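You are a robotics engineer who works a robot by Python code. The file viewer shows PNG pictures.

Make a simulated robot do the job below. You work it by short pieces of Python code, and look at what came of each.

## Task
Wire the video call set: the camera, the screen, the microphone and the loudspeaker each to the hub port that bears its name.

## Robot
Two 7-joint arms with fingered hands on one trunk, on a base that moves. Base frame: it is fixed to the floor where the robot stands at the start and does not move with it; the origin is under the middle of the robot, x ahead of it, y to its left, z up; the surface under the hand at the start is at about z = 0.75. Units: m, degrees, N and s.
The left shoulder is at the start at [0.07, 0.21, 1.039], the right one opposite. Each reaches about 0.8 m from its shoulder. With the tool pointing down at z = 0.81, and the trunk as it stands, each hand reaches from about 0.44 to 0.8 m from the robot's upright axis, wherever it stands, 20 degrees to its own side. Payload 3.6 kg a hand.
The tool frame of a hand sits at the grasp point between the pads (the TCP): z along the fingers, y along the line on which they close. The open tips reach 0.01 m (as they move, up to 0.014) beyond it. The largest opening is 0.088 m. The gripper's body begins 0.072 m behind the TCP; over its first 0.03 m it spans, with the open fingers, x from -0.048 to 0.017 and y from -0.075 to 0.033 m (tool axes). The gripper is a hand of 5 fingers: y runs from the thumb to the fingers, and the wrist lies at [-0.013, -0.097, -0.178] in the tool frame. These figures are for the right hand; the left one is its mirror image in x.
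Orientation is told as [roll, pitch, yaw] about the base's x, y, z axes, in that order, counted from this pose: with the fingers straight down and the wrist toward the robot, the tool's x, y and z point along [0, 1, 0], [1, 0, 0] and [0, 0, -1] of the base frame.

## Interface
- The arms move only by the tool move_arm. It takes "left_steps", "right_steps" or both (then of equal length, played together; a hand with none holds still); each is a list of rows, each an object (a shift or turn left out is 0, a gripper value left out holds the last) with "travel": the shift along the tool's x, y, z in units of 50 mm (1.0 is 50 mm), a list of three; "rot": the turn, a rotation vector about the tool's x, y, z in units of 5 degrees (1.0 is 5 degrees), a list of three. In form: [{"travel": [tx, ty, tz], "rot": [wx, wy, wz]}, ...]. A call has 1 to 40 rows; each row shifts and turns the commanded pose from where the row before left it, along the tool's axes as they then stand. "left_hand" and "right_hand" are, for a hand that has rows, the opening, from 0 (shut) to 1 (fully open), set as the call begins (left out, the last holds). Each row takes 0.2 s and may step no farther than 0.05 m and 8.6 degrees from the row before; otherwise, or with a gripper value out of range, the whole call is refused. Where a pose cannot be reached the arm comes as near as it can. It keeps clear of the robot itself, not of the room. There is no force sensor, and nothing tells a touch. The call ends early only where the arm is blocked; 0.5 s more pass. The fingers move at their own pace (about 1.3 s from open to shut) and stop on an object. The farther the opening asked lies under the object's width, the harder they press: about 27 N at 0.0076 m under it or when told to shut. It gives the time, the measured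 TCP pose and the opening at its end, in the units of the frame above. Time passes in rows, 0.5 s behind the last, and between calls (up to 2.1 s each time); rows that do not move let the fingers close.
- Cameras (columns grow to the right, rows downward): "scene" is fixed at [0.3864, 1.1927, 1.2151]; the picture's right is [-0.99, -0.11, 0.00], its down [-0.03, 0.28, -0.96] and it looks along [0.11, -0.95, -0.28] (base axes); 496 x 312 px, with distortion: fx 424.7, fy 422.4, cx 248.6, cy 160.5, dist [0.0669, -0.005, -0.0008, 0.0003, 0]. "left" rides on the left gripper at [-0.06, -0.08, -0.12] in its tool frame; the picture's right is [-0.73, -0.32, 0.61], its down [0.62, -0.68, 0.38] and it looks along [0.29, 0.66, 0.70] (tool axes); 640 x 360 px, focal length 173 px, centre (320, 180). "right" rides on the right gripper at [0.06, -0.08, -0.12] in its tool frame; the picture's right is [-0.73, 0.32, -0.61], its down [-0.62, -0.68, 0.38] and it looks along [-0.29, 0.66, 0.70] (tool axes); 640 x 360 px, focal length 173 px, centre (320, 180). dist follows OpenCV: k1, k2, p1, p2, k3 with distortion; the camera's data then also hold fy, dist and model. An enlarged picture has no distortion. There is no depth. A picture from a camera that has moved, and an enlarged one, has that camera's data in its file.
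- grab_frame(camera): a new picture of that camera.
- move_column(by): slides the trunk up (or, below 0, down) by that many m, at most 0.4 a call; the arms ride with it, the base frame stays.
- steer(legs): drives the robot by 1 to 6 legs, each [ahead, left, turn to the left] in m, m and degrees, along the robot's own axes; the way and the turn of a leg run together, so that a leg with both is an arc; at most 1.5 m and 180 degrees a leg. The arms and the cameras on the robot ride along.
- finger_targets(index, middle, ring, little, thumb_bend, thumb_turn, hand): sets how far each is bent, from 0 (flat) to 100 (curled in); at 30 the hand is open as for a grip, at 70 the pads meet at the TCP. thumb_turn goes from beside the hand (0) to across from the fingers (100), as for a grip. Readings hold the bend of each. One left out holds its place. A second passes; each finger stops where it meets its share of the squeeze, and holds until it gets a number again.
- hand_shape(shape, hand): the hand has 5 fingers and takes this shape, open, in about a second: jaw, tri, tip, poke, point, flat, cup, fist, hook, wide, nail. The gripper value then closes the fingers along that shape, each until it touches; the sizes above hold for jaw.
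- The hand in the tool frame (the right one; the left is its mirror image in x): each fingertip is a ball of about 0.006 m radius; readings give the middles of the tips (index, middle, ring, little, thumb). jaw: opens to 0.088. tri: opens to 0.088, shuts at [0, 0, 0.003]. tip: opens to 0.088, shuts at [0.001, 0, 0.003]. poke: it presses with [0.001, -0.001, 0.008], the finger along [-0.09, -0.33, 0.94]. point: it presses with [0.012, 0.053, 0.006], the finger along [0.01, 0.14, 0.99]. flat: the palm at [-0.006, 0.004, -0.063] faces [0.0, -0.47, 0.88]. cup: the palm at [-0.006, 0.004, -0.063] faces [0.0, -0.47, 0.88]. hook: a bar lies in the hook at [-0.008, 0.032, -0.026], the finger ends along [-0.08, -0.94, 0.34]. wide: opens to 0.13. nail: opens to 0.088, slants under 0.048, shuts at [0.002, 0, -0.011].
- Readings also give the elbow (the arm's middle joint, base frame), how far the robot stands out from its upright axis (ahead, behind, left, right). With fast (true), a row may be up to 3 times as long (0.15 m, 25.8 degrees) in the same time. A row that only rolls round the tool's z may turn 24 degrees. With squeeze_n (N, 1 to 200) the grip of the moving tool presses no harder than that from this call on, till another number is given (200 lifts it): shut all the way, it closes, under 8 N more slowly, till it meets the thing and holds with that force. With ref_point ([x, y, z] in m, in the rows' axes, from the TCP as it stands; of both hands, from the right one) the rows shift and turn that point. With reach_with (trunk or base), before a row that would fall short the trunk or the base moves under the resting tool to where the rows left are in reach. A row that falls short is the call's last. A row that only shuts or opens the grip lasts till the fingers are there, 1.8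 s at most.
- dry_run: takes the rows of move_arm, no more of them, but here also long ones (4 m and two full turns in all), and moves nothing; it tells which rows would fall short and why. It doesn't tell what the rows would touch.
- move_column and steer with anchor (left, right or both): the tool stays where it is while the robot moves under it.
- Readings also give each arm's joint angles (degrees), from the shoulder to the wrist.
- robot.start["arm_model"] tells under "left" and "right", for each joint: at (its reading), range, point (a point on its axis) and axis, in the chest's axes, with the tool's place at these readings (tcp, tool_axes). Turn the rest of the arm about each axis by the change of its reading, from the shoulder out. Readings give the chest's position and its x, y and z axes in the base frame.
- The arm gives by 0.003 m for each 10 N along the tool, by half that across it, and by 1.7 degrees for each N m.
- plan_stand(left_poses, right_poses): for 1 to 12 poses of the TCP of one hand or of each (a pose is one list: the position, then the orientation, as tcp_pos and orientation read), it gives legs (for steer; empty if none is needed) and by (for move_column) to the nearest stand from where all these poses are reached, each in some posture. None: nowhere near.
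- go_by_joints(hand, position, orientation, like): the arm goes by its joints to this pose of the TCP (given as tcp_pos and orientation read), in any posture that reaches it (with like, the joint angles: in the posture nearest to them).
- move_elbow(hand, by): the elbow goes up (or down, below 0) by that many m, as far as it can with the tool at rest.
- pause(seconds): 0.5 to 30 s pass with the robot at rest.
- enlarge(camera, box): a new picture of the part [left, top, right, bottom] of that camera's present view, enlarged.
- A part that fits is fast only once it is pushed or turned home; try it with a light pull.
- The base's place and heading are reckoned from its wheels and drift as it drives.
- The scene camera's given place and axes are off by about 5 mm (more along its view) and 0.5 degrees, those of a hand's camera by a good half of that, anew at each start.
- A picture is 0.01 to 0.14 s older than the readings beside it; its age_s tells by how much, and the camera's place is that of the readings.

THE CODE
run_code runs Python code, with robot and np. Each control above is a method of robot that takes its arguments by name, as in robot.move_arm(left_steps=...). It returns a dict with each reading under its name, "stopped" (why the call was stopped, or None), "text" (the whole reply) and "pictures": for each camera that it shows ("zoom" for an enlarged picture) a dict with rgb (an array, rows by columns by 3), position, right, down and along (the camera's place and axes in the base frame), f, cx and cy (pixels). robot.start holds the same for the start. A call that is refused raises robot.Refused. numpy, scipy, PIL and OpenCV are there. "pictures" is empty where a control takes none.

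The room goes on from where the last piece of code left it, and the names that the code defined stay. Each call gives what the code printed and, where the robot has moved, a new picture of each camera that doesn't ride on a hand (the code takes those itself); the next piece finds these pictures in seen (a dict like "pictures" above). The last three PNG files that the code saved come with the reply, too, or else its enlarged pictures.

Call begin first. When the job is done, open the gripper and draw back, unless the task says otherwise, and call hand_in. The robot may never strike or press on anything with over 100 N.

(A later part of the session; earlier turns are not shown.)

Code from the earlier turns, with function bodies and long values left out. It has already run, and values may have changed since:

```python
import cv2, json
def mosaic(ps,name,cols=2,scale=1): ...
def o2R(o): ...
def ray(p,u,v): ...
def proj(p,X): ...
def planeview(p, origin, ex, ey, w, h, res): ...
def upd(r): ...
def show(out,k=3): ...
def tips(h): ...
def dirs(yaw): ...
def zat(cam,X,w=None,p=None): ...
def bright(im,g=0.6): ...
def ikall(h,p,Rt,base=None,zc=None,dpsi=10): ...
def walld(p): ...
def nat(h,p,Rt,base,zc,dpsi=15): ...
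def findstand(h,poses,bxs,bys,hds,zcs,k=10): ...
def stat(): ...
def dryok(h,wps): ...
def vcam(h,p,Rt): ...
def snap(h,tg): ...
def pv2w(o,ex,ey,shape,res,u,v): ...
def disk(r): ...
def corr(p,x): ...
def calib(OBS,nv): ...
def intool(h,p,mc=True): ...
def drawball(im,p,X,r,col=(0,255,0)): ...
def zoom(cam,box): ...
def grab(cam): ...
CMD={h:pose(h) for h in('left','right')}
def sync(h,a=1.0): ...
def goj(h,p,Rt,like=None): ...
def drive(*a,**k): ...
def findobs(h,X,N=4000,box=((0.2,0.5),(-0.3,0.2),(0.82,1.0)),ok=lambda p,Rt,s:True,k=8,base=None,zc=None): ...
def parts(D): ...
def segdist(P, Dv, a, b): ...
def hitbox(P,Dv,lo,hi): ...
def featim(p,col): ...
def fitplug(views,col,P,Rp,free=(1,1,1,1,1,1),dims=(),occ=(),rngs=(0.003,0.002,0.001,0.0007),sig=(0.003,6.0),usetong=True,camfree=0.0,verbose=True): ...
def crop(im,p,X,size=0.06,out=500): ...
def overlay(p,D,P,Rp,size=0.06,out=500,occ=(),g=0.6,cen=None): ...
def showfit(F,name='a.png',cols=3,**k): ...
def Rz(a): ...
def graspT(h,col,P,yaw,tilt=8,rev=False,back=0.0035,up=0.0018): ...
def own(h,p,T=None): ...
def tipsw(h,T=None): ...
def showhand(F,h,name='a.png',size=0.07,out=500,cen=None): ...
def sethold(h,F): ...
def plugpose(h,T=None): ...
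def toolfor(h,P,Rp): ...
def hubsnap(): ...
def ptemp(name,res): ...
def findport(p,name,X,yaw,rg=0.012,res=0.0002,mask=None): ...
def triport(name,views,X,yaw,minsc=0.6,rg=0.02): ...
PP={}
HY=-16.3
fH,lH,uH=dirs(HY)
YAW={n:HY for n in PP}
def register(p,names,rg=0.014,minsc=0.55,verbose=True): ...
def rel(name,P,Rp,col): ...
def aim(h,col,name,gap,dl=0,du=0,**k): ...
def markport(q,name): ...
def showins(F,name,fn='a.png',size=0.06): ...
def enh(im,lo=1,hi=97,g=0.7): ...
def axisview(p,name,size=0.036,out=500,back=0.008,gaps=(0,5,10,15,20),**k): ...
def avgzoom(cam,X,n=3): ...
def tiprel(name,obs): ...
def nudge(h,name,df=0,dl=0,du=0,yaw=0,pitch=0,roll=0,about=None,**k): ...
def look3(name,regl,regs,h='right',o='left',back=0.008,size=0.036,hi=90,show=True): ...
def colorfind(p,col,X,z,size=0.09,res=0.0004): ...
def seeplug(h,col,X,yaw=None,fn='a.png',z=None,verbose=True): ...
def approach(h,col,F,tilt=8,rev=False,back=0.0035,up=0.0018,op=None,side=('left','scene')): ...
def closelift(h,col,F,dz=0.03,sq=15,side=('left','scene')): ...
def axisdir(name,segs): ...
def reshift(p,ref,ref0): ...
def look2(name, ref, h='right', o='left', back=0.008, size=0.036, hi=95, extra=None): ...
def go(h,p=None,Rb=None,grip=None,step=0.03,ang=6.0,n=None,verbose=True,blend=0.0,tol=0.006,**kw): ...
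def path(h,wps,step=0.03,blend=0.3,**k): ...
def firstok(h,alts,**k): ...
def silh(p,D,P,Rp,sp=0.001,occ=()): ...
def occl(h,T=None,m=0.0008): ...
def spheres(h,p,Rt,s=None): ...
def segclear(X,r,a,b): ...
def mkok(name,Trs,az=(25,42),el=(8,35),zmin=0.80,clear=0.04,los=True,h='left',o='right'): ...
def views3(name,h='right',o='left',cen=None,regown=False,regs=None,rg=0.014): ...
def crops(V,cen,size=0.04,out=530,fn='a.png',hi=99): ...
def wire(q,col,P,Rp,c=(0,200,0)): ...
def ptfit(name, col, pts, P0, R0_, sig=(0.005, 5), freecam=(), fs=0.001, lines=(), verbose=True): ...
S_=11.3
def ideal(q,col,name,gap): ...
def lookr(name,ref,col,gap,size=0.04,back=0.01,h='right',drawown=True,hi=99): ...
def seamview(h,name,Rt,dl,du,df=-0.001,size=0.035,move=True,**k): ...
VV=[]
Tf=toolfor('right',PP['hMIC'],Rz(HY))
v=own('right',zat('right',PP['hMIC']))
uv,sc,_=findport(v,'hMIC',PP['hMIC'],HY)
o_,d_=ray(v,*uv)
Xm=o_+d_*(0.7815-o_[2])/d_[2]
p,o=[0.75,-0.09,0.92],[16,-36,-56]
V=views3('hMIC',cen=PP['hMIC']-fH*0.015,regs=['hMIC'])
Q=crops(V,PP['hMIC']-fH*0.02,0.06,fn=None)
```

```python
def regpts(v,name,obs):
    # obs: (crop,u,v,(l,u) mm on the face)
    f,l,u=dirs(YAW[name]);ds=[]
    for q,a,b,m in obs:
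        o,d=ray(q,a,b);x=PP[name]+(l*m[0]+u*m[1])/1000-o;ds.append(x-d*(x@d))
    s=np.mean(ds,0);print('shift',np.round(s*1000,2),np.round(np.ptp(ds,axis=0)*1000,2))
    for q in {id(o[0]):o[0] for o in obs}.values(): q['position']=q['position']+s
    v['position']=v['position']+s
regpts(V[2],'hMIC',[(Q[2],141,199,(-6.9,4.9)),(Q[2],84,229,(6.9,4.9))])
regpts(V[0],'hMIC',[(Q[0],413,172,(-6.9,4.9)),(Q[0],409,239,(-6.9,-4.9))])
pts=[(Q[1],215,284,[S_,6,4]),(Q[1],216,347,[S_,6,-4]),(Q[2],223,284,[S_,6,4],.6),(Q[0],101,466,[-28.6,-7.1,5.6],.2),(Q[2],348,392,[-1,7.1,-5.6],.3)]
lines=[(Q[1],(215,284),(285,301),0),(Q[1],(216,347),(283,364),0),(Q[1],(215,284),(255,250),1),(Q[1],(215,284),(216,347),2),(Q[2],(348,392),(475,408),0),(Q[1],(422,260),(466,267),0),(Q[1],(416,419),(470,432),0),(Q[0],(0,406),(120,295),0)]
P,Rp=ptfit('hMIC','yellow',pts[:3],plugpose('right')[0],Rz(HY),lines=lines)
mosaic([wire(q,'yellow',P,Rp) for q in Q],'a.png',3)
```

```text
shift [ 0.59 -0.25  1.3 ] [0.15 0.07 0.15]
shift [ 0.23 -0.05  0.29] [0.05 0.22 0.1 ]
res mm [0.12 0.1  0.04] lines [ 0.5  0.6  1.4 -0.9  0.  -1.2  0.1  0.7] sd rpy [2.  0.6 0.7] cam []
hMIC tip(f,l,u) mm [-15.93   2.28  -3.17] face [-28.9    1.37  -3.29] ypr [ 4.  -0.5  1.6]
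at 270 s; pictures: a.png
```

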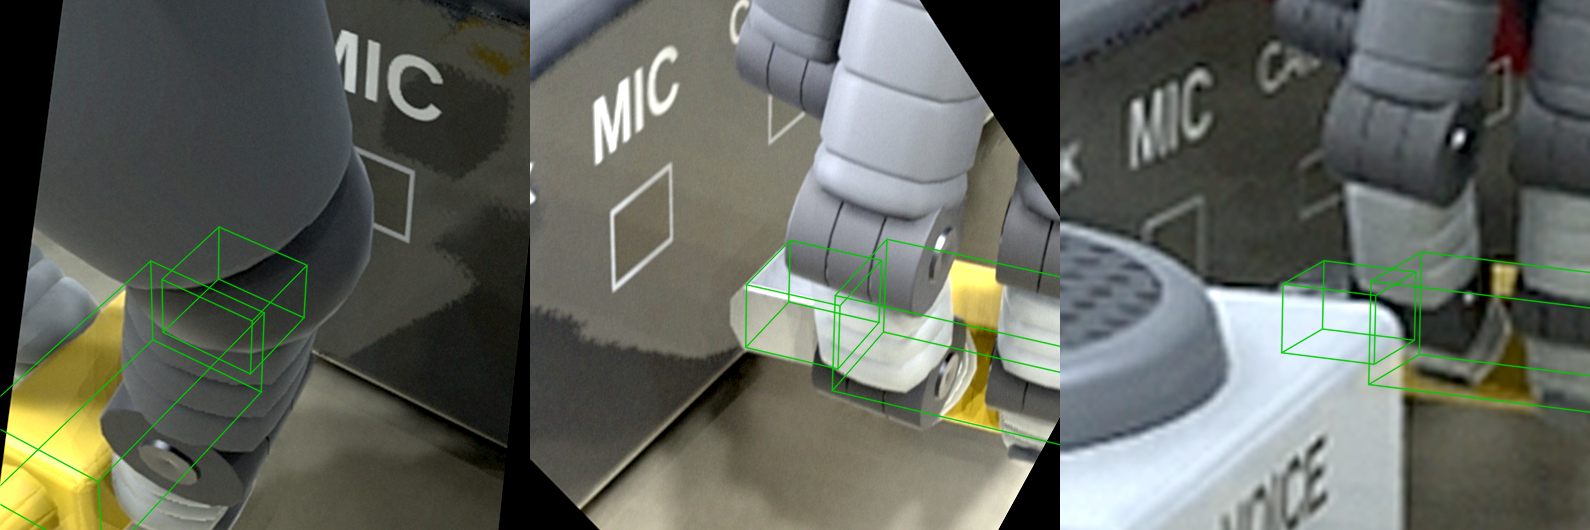

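```python
sethold('right',dict(P=P,R=Rp));ref=V[1:]
aim('right','yellow','hMIC',0.009,step=0.004);upd(robot.pause(seconds=0.5))
def fresh(name,ref,cen,h='right',w=None):
    V=[own(h,zat(h,cen,w))]
    for r in ref:
        z=zat(r['cam'],cen)
        for k in('position','right','down','along'): z[k]=r[k]
        V.append(z)
    return V
V=fresh('hMIC',ref,PP['hMIC']-fH*0.008);vr=own('right',zat('right',PP['hMIC']-fH*0.048))
Q=crops(V,PP['hMIC']-fH*0.008,0.04,fn=None);Qr=crops([vr],PP['hMIC']-fH*0.048,0.04,fn=None)[0]
mosaic([ideal(q,'yellow','hMIC',0.009) for q in Q]+[Qr]+Q[1:],'a.png',3)
```

```text
hold [-0.0215  0.0015  0.012 ]
right at [ 0.6418 -0.3339  0.7904] err [ 0.4 -0.8  0.7] [ 0.  -0.5 -0. ] w 0.0086 q [ 47  73 -81  78 130 -37 -95] stop None
at 271 s; pictures: scene, a.png
```

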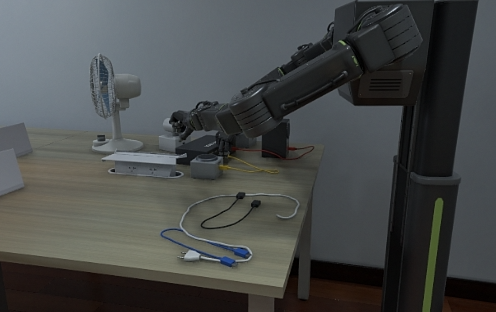

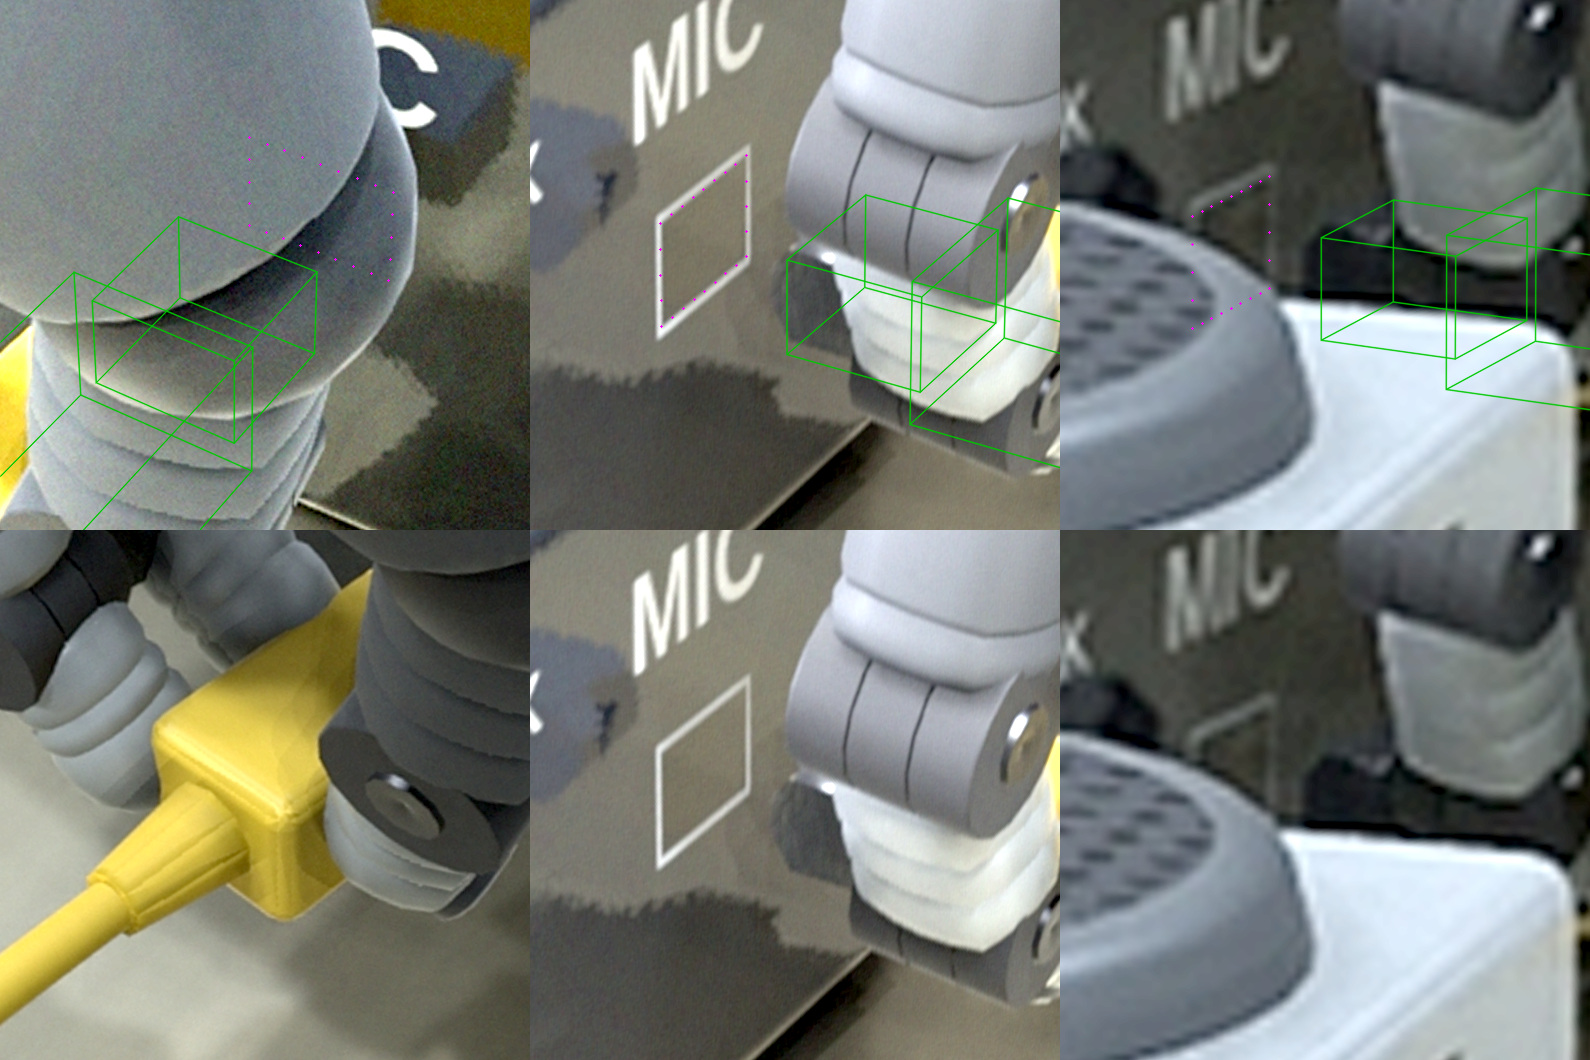

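```python
def regtex(v,vref,X,ex,ey,w,h,rg=0.004,res=0.00015):
    g=lambda p,w,h:planeview(p,X,ex,ey,w,h,res).astype(np.float32).mean(2)
    t=g(vref,w,h);im=g(v,w+2*rg,h+2*rg);c=cv2.matchTemplate(im,t,cv2.TM_CCOEFF_NORMED);j,i=np.unravel_index(np.argmax(c),c.shape)
    Xo=pv2w(X,ex,ey,im.shape,res,i+t.shape[1]/2,j+t.shape[0]/2);o=v['position'];d=(Xo-o)/np.linalg.norm(Xo-o);x=np.array(X)-o;s=x-d*(x@d)
    print('regtex',np.round(s*1000,2),'score %.2f'%c[j,i]);return s
vref=register(VV[2],['hMIC'],rg=0.006)
s=regtex(V[0],vref,PP['hMIC']-lH*0.007+uH*0.0165,-lH,-uH,0.008,0.012)
for q in(Q[0],Qr): q['position']=q['position']+s
pts=[(Q[1],259,247,[S_,6,4]),(Q[1],259,339,[S_,6,-4]),(Q[2],262,228,[S_,6,4],.5),(Qr,155,200,[-28.6,7.1,5.6],.6),(Qr,284,287,[-28.6,-7.1,5.6],.6),(Qr,281,386,[-28.6,-7.1,-5.6],.6),(Qr,112,378,[-39,0,0],.4)]
lines=[(Q[1],(259,339),(315,355),0),(Qr,(165,182),(368,38),0),(Qr,(295,385),(345,350),0),(Qr,(165,210),(278,285),1),(Qr,(284,295),(281,380),2)]
P,Rp=ptfit('hMIC','yellow',pts,plugpose('right')[0],Rz(HY),lines=lines,sig=(0.003,1.2),freecam=[Qr],fs=0.0004)
mosaic([wire(q,'yellow',P,Rp) for q in (Qr,Q[1],Q[2])],'a.png',3)
```

```text
right shift [-0.3  0.4 -0.3] spread [0. 0. 0.] [0.9]
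regtex [ 0.81 -0.12  1.07] score 0.77
res mm [0.03 0.18 0.19 0.45 0.18 0.31 0.29] lines [-0.3 -0.4 -2.  -1.6  0.9] sd rpy [0.8 0.6 0.5] cam [ 0.4 -0.2  0.3]
hMIC tip(f,l,u) mm [-9.42  0.07  1.28] face [-22.41   0.32   1.25] ypr [-1.1 -0.1 -0.9]
at 271 s; pictures: a.png
```

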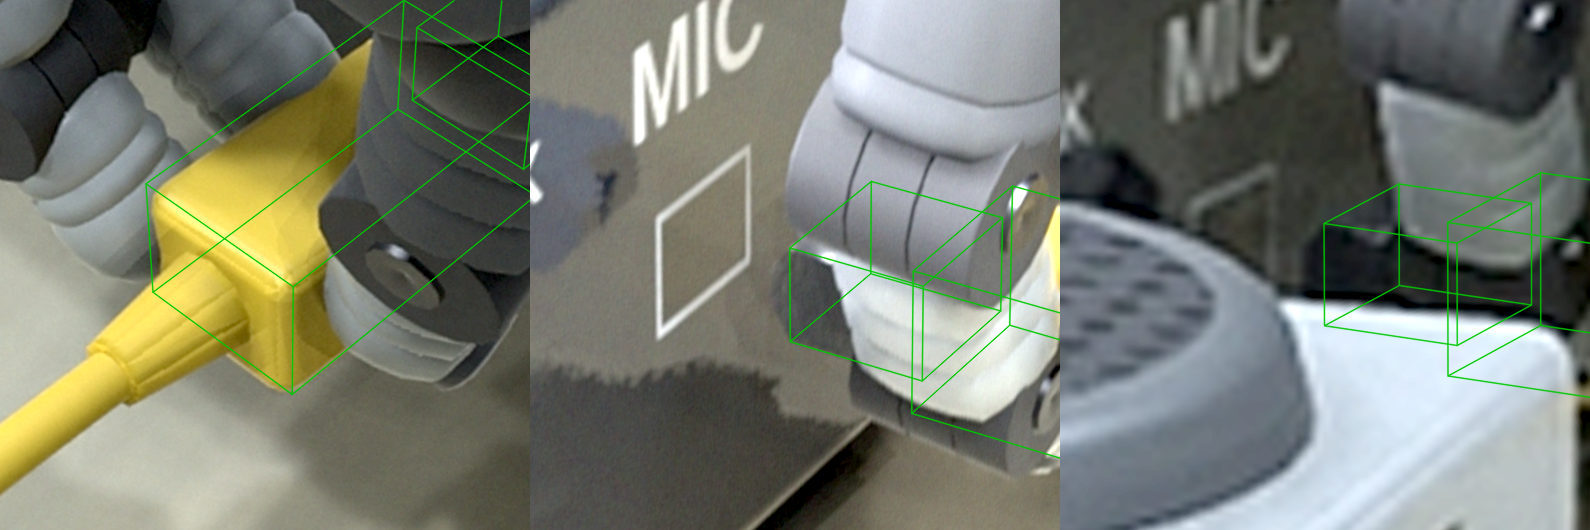

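```python
nudge('right','hMIC',df=6.4,du=-1.15,yaw=0.8,about=PP['hMIC']-fH*0.009,n=4);upd(robot.pause(seconds=0.5))
V,Q=lookr('hMIC',ref,'yellow',0.003,size=0.04,back=0.006,drawown=False)
```

```text
right at [ 0.6473 -0.3361  0.7887] err [-0.1 -0.7  0.1] [ 0.1  0.1 -0.2] w 0.0086 q [ 47  72 -81  76 130 -39 -96] stop None
at 273 s; pictures: scene, a.png
```

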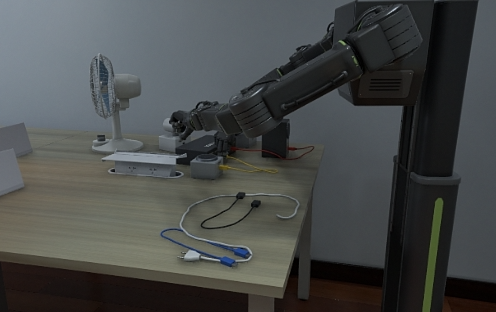

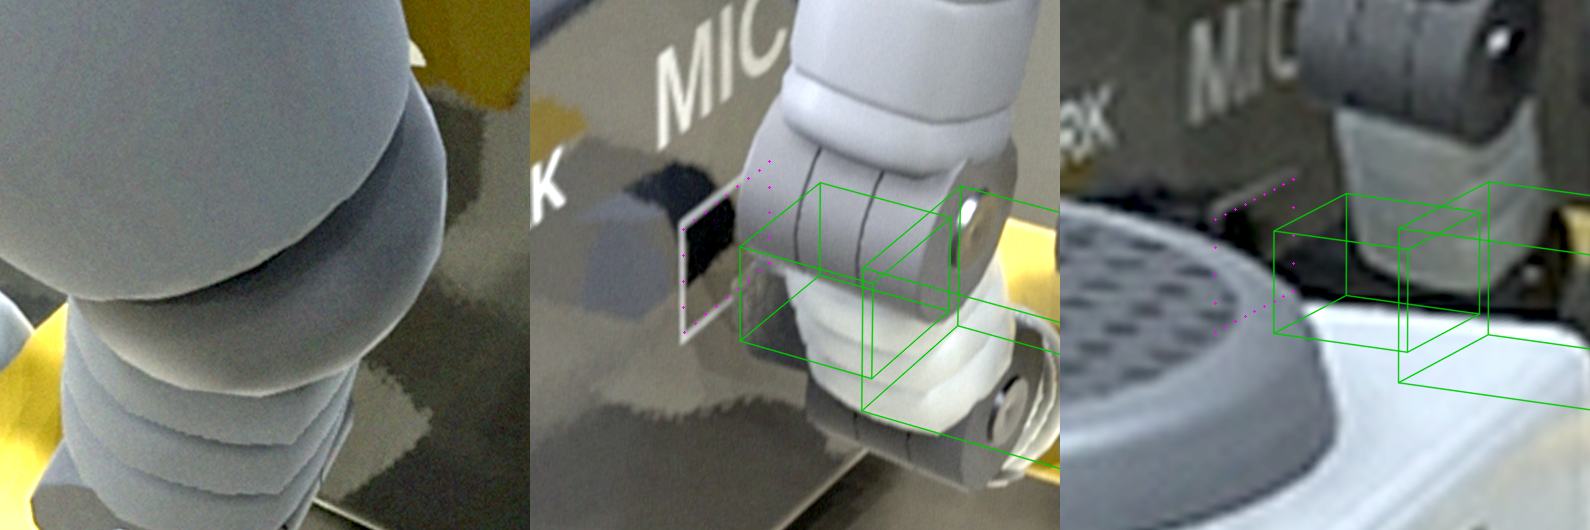

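```python
nudge('right','hMIC',df=2,du=0.6,n=2);upd(robot.pause(seconds=0.5))
V,Q0=lookr('hMIC',ref,'yellow',0.002,size=0.04,back=0.006,drawown=False)
nudge('right','hMIC',df=6,n=5,tol=0.02);upd(robot.pause(seconds=0.5))
V,Q=lookr('hMIC',ref,'yellow',-0.004,size=0.04,back=0.006,drawown=False)
mosaic([ideal(Q0[1],'yellow','hMIC',0.002),ideal(Q[1],'yellow','hMIC',-0.004),ideal(Q[2],'yellow','hMIC',-0.004)],'a.png',3)
```

```text
right at [ 0.6486 -0.3362  0.7879] err [-0.7 -0.3 -1.3] [ 0.1  0.1 -0.2] w 0.0089 q [ 47  72 -81  75 130 -39 -96] stop None
right at [ 0.6528 -0.336   0.7896] err [-2.3  1.6  0.4] [ 0.1  0.3 -0.1] w 0.0091 q [ 47  71 -80  73 130 -40 -96] stop None
at 277 s; pictures: scene, a.png
```

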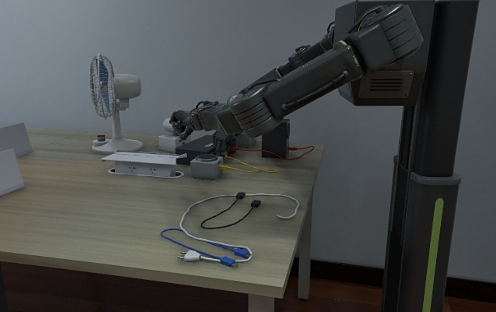

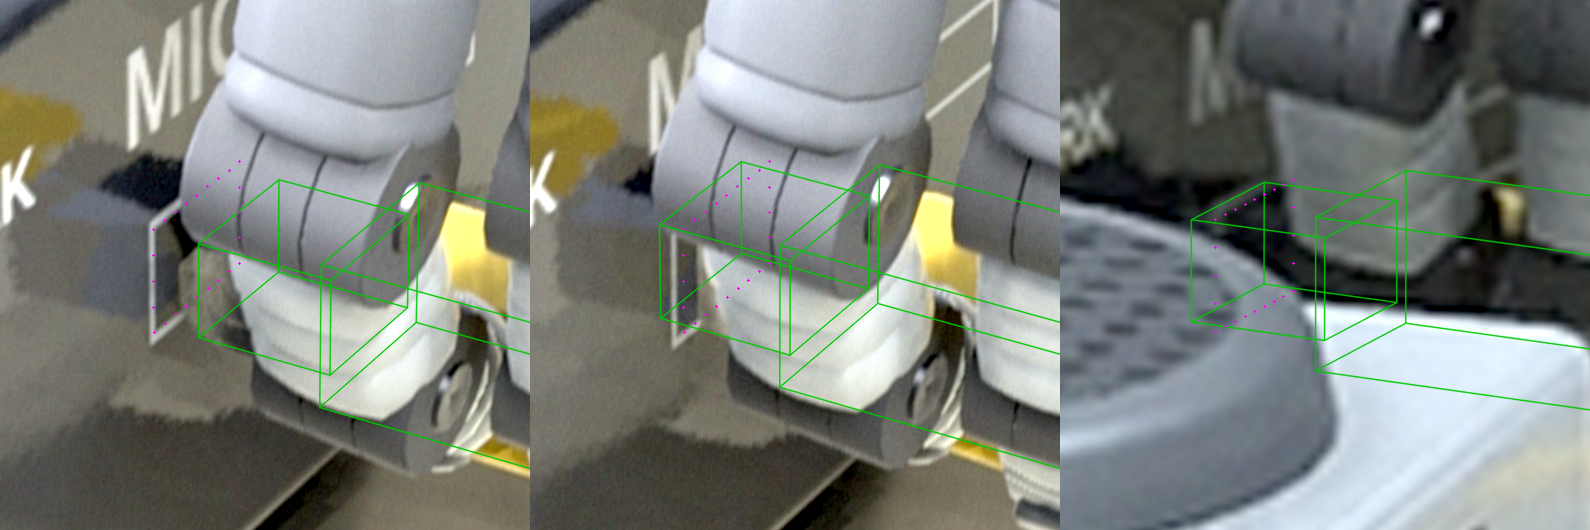

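```python
Q0=Q
nudge('right','hMIC',df=2.5,n=3,tol=0.02);upd(robot.pause(seconds=0.5))
V,Q=lookr('hMIC',ref,'yellow',-0.004,size=0.04,back=0.006,drawown=False);tips('right')
mosaic([Q0[1],Q[1],ideal(Q[2],'yellow','hMIC',-0.004)],'a.png',3)
```

```text
right at [ 0.653  -0.3357  0.7884] err [-4.5  2.6 -0.8] [ 0.   0.3 -0.1] w 0.0091 q [ 48  70 -80  73 130 -41 -96] stop None
right tri w 0.009 bend [65.0, 66.0, 100.0, 100.0, 67.0, 100.0] tips [[0.0083, 0.0117, 0.0031], [-0.0071, 0.0112, 0.0031], [-0.0213, -0.0045, -0.0553], [-0.0311, -0.0049, -0.0585], [0.0028, -0.0113, 0.0028]]
at 278 s; pictures: scene, a.png
```

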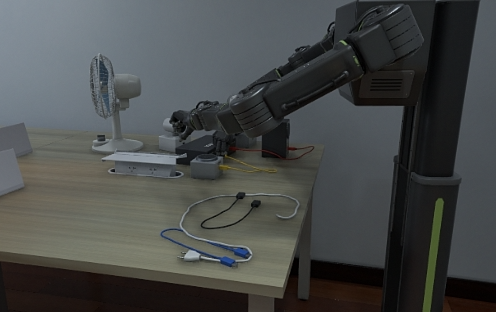

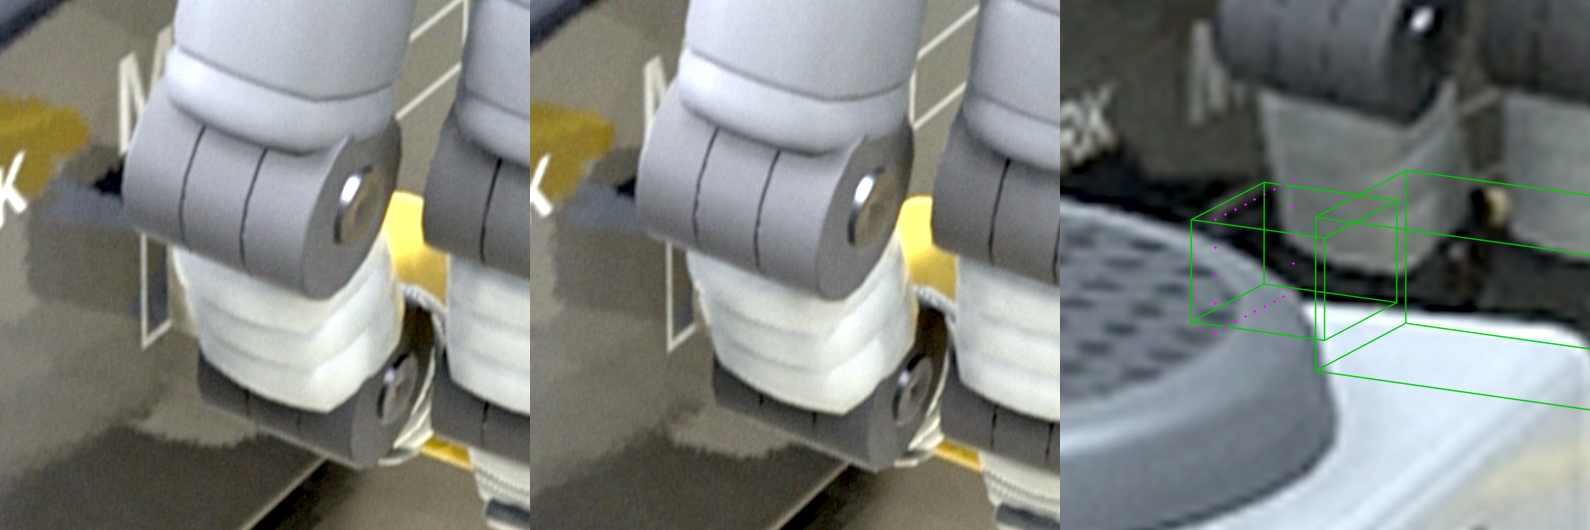

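```python
Qb=Q
nudge('right','hMIC',df=-12,n=6,tol=0.02);upd(robot.pause(seconds=0.5))
V=views3('hMIC',cen=PP['hMIC']-fH*0.006,regs=['hMIC']);V[2]['position']=ref[1]['position']
Q=crops(V,PP['hMIC']-fH*0.006,0.03,fn=None);tips('right')
vr=own('right',zat('right',PP['hMIC']-fH*0.045));Qr2=crops([vr],PP['hMIC']-fH*0.045,0.04,fn=None)[0]
mosaic([Qr2,ideal(Q[1],'yellow','hMIC',0.005),ideal(Q[2],'yellow','hMIC',0.005),Qr,Q[1],Q[2]],'a.png',3)
```

```text
right at [ 0.6459 -0.3352  0.7889] err [-0.1 -0.3 -0.3] [ 0.2  0.1 -0.4] w 0.0088 q [ 46  72 -80  76 129 -39 -96] stop None
register failed left [0.5]
register failed scene [0.28]
right tri w 0.0094 bend [68.0, 65.0, 100.0, 100.0, 67.0, 100.0] tips [[0.0071, 0.0079, 0.0026], [-0.0067, 0.012, 0.0025], [-0.0213, -0.0045, -0.0553], [-0.0311, -0.0049, -0.0585], [-0.003, -0.0112, 0.0029]]
at 281 s; pictures: scene, a.png
```

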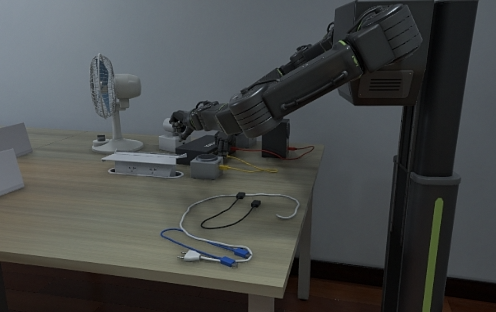

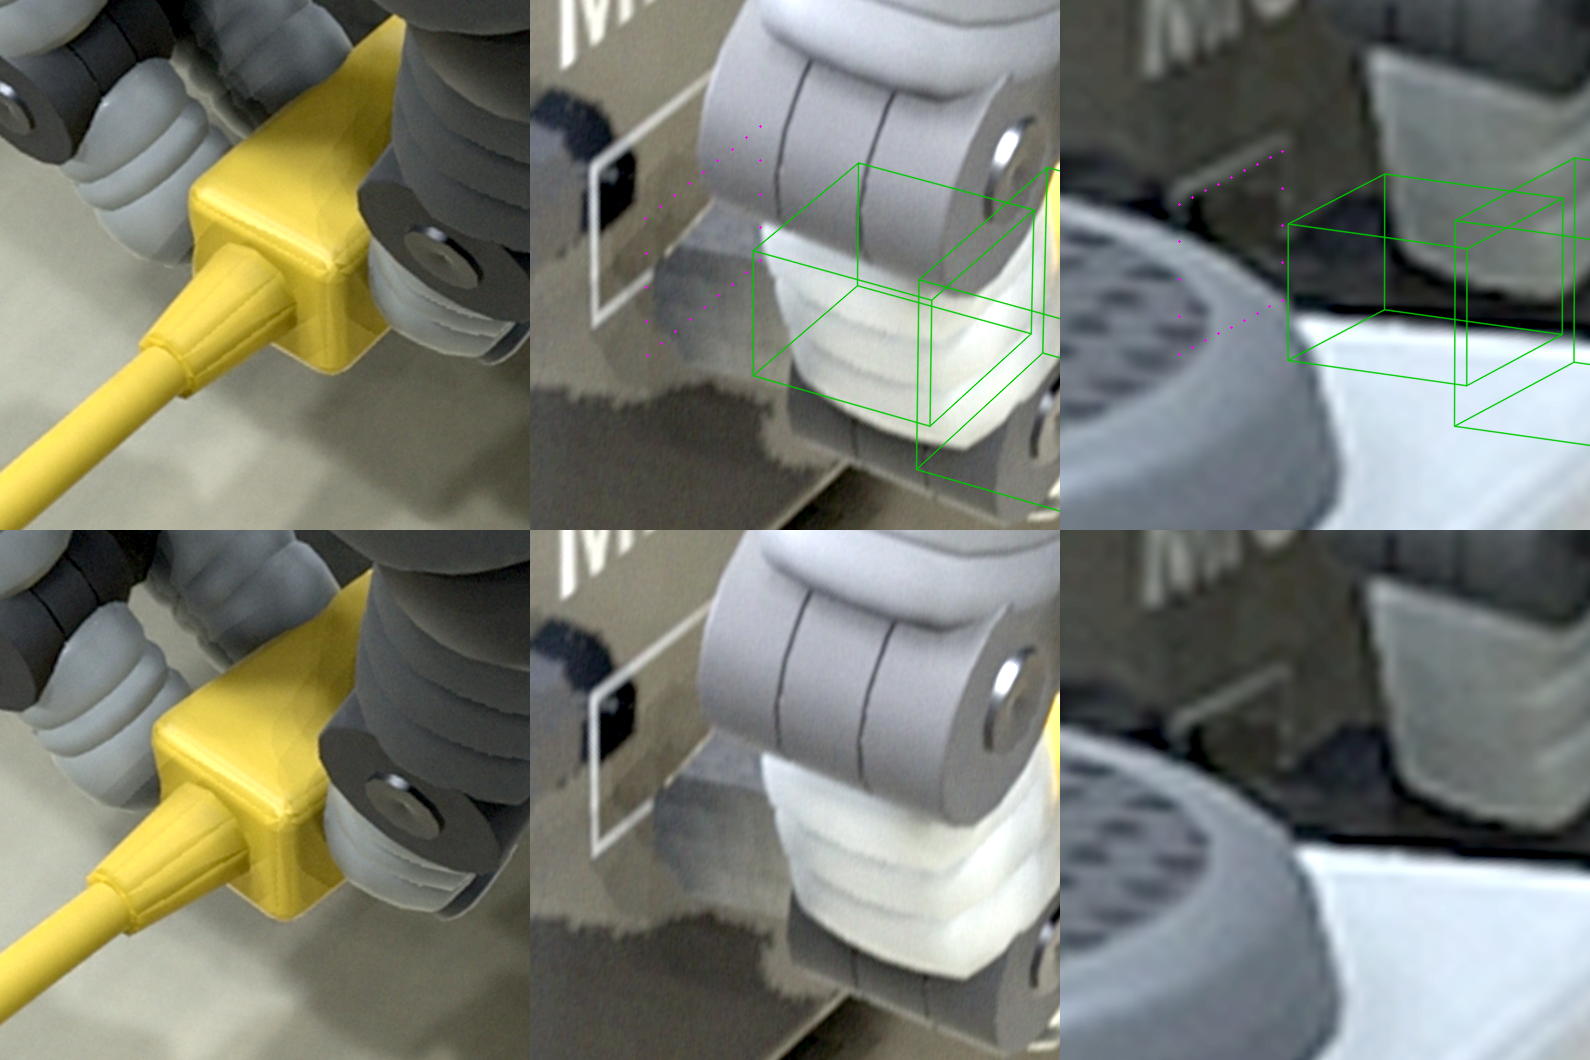

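```python
def sub(q,box,s=3): 
    im=np.asarray(q['rgb'])[box[1]:box[3],box[0]:box[2]];return cv2.resize(enh(im,0.5,80,0.8),None,fx=s,fy=s,interpolation=cv2.INTER_CUBIC)
a=zat('left',PP['hMIC']+[-0.02,0,0.02],200);b=zat('scene',PP['hMIC']+[-0.06,0,0.05],130)
mosaic([sub(Qb[1],(40,170,240,370)),sub(Q0[1],(40,170,240,370)),crop(bright(a['rgb']),a,PP['hMIC']+[-0.02,0,0.02],0.12,600)['rgb'],crop(bright(b['rgb']),b,PP['hMIC']+[-0.06,0,0.05],0.3,600)['rgb']],'a.png',2)
```

```text
at 281 s; pictures: a.png
```

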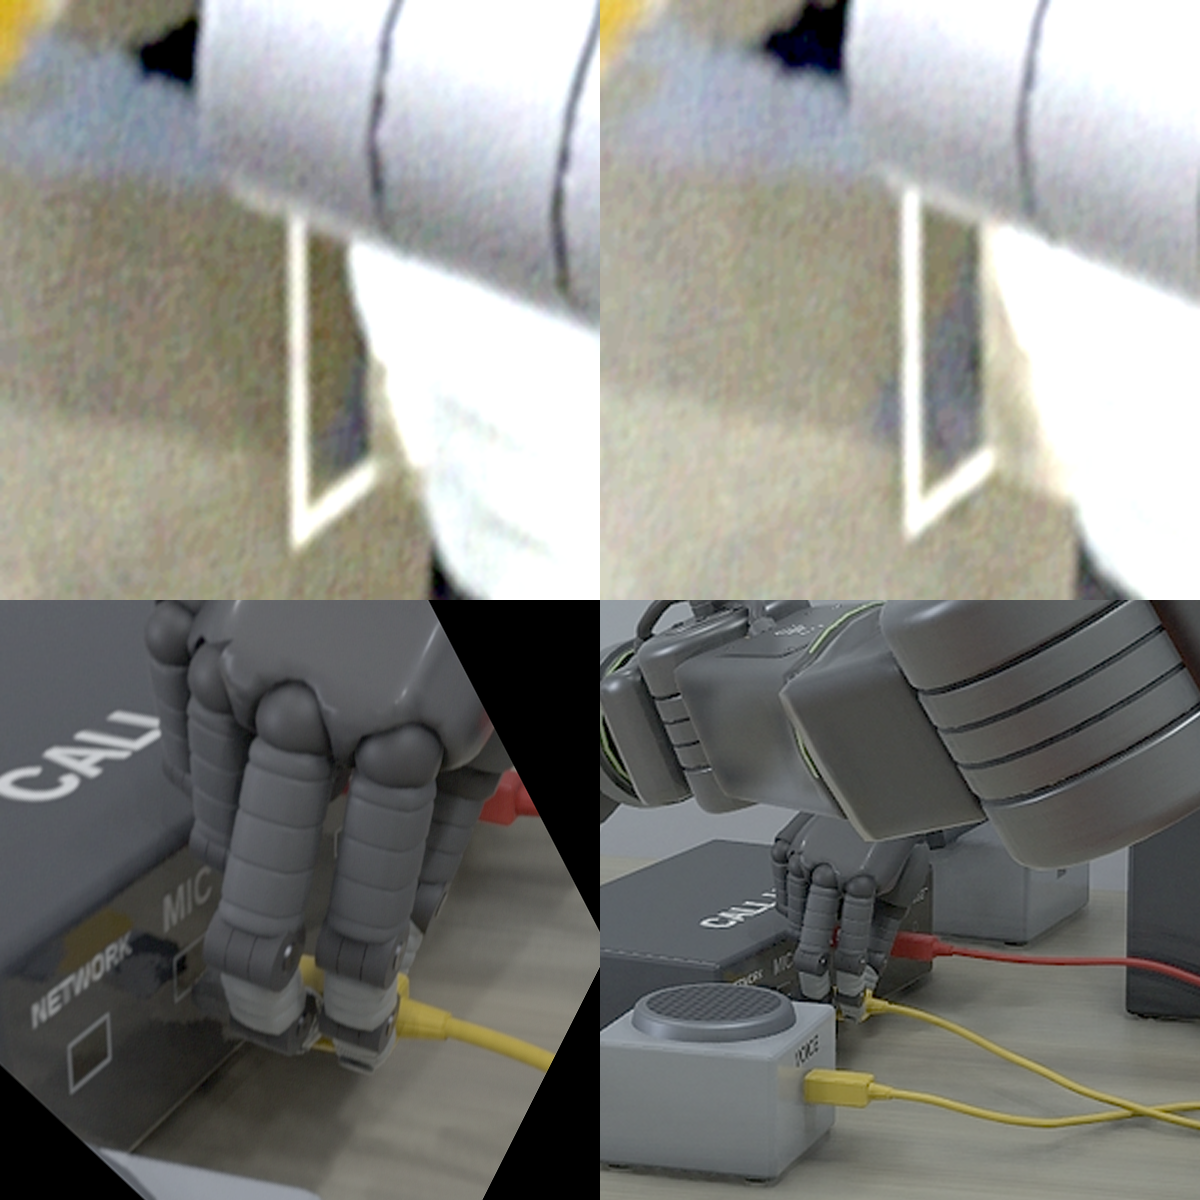

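```python
nudge('right','hMIC',df=-8,n=3);upd(robot.pause(seconds=0.5))
cen=PP['hMIC']-fH*0.012
VA=register(zat('left',cen),['hMIC'],minsc=0.45);TA=CMD['left']
ob=findobs('left',PP['hMIC'],15000,box=((0.6,0.85),(-0.28,0.0),(0.88,1.12)),ok=mkok('hMIC',[CMD['right'],toolfor('right',PP['hMIC'],Rz(HY))],az=(12,22),el=(43,52),zmin=0.86,los=False))
```

```text
right at [ 0.6379 -0.3333  0.7881] err [-0.4 -0.6 -1.1] [ 0.2  0.1 -0.4] w 0.0087 q [ 46  73 -80  78 129 -37 -95] stop None
left shift [-2.9  0.5 -2.3] spread [0. 0. 0.] [0.85]
0.392 [ 0.709 -0.051  0.914] [-20.  16.  13.] cam [ 0.67 -0.08  1.06] [568. 199.] [  81.   -2. -100.   68.   64.  -58.   96.] elb [0.5  0.25 1.16]
0.397 [ 0.813 -0.12   0.989] [-12. -33. -40.] cam [ 0.69 -0.06  1.05] [585. 216.] [ 76. -10. -95.  40. 114.  -8. -21.] elb [0.49 0.21 1.14]
0.418 [ 0.729 -0.067  0.938] [-22.   3. -22.] cam [ 0.66 -0.05  1.08] [472. 152.] [ 81.   0. -98.  62.  77. -40.  48.] elb [0.5  0.26 1.16]
0.418 [ 0.696 -0.071  0.925] [-31.  15. -17.] cam [ 0.66 -0.05  1.07] [441. 151.] [ 80.   1. -98.  63.  89. -43.  52.] elb [0.5  0.27 1.16]
0.422 [ 0.713 -0.056  0.93 ] [-31.  18.   6.] cam [ 0.68 -0.05  1.08] [493. 204.] [  81.    3. -100.   70.   71.  -47.   90.] elb [0.5  0.28 1.16]
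0.429 [ 0.755 -0.056  0.935] [-34.  12.   2.] cam [ 0.7  -0.04  1.08] [503. 230.] [ 79.   1. -97.  60.  73. -40.  78.] elb [0.5  0.27 1.15]
0.431 [ 0.781 -0.082  1.006] [ -5. -20. -36.] cam [ 0.66 -0.05  1.1 ] [550. 162.] [ 85.  -1. -98.  63.  57. -30.  44.] elb [0.5  0.26 1.19]
0.441 [ 0.747 -0.027  0.956] [-18.   2.  -9.] cam [ 0.67 -0.03  1.09] [551. 165.] [ 84.   5. -98.  70.  64. -46.  69.] elb [0.5  0.29 1.18]
at 282 s; pictures: scene, 895_zoom.png
```

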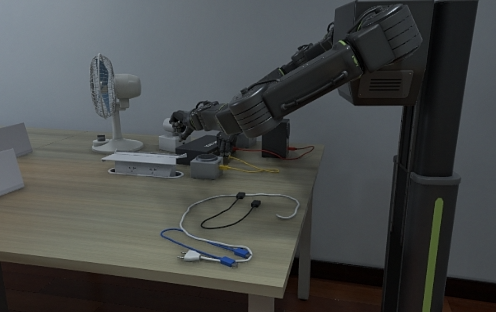

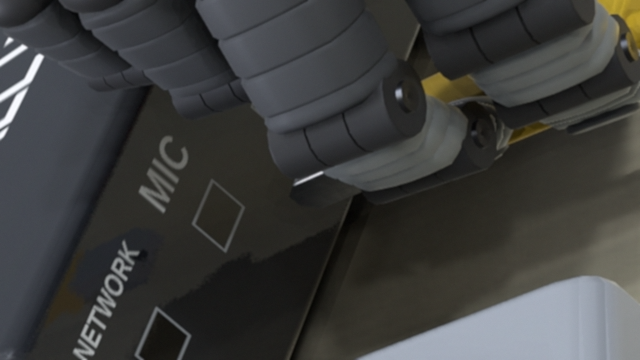

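```python
p,o=[0.735,-0.085,0.935],[-16,5,-2];c=vcam('left',p,o2R(o));print(proj(c,PP['hMIC']),c['position'])
firstok('left',[[(p,o)],[([0.72,-0.06,0.93],[-18,12,5])]]);upd(robot.pause(seconds=0.5));TB=CMD['left']
VB=register(zat('left',cen),['hMIC'],minsc=0.4)
VS=zat('scene',cen);VS['position']=ref[1]['position']
Q=crops([VA,VB,VS],cen,0.04,hi=95)
```

```text
[[547.4632 182.2356]] [ 0.666  -0.1072  1.0734]
left at [ 0.7357 -0.0859  0.9342] err [ 0.7 -0.9 -0.8] [ 0.1 -0.2 -0. ] w 0.0246 q [ 73  -7 -85  61  48 -61  74] stop None
left shift [ 2.4  0.8 -0.5] spread [0. 0. 0.] [0.6]
at 286 s; pictures: scene, a.png
```

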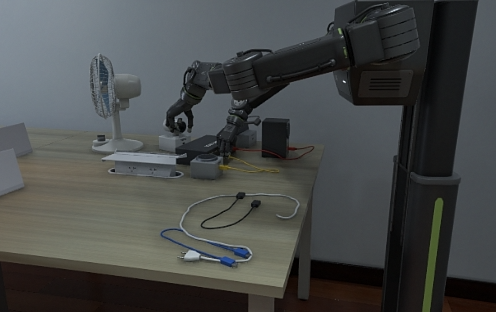

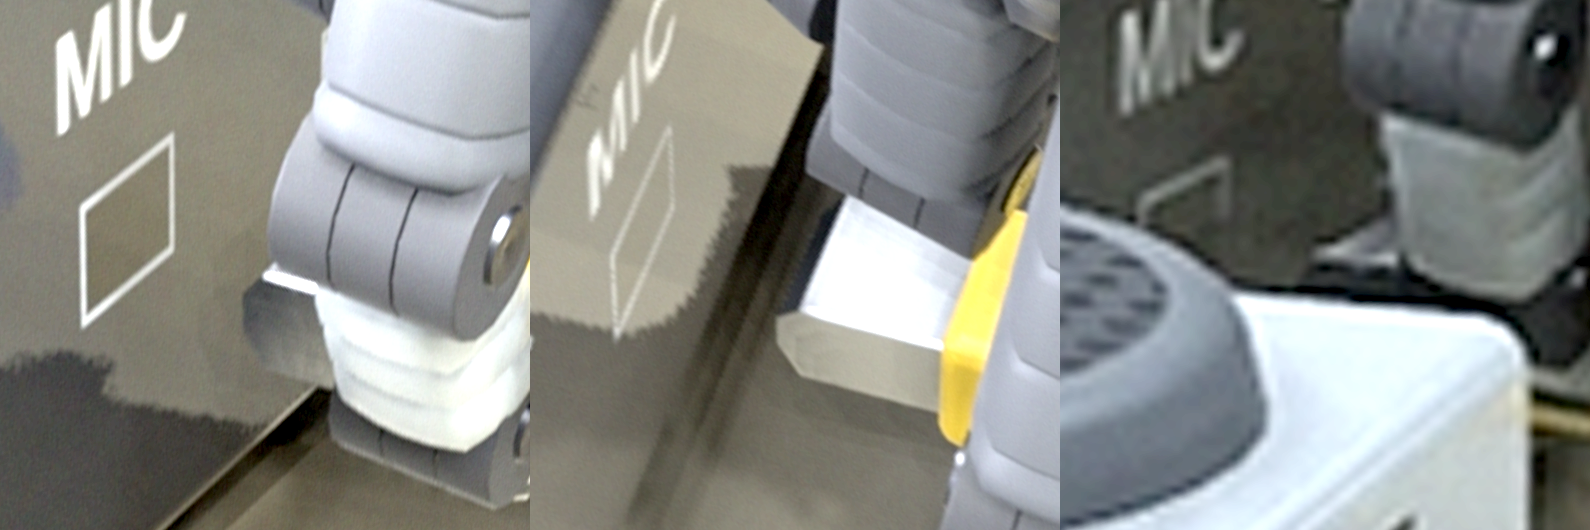

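```python
pts=[(Q[0],263,278,[S_,6,4]),(Q[0],263,367,[S_,6,-4],.6),(Q[1],272,310,[S_,6,4]),(Q[1],272,376,[S_,6,-4]),(Q[1],312,197,[S_,-6,4]),(Q[2],258,258,[S_,6,4],.7)]
lines=[(Q[1],(272,310),(412,345),0),(Q[1],(272,376),(408,411),0),(Q[1],(272,310),(312,197),1),(Q[0],(263,367),(325,380),0),(Q[0],(263,278),(318,294),0),(Q[2],(258,258),(337,267),0),(Q[1],(272,310),(272,376),2)]
P,Rp=ptfit('hMIC','yellow',pts,plugpose('right')[0],Rz(HY),lines=lines,sig=(0.005,6))
vr=own('right',zat('right',PP['hMIC']-fH*0.052));Qr=crops([vr],PP['hMIC']-fH*0.052,0.04,fn=None)[0]
mosaic([wire(q,'yellow',P,Rp) for q in Q+[Qr]],'a.png',2)
```

```text
res mm [0.41 0.45 0.14 0.08 0.49 0.15] lines [ 1.2  1.5 -0.7 -1.7  0.7 -0.9 -0.7] sd rpy [1.5 0.8 0.6] cam []
hMIC tip(f,l,u) mm [-12.52  -0.32  -1.99] face [-25.51  -0.7   -2.13] ypr [ 1.7 -0.6  1.7]
at 286 s; pictures: a.png
```

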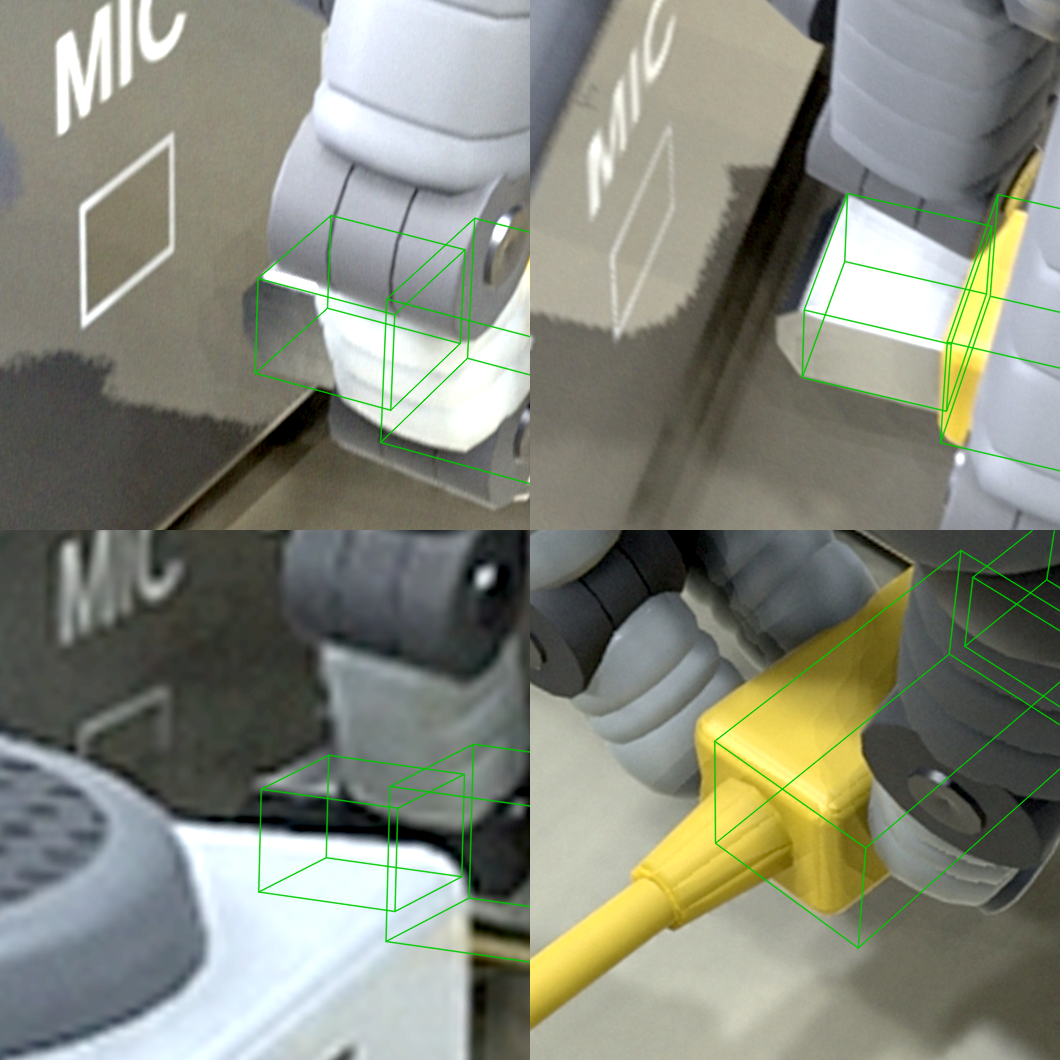

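```python
nudge('right','hMIC',df=8.5,du=2.0,dl=0.3,yaw=-1.2,about=PP['hMIC']-fH*0.0125,n=4);upd(robot.pause(seconds=0.5))
cen=PP['hMIC']-fH*0.006
VB=register(zat('left',cen),['hMIC'],minsc=0.4,rg=0.008);VS=zat('scene',cen);VS['position']=ref[1]['position']
go('left',*TA);upd(robot.pause(seconds=0.5));VA=zat('left',cen);VA['position']=VA['position']+[-0.0029,0.0005,-0.0023]
Q=crops([VA,VB,VS],cen,0.03,hi=92,fn=None);mosaic([ideal(q,'yellow','hMIC',0.004) for q in Q]+Q,'a.png',3)
```

```text
right at [ 0.646  -0.3352  0.7907] err [-0.8 -1.1 -0.5] [ 0.2 -0.1  0.2] w 0.0092 q [ 46  72 -80  77 129 -38 -94] stop None
left shift [ 2.5  0.9 -0.6] spread [0. 0. 0.] [0.46]
left at [ 0.7509 -0.0898  0.9213] err [ 0.7 -0.3  1.2] [ 0.2  0.1 -0.1] w 0.0246 q [ 64   4 -93  72 -12 -23  71] stop None
at 291 s; pictures: scene, a.png
```

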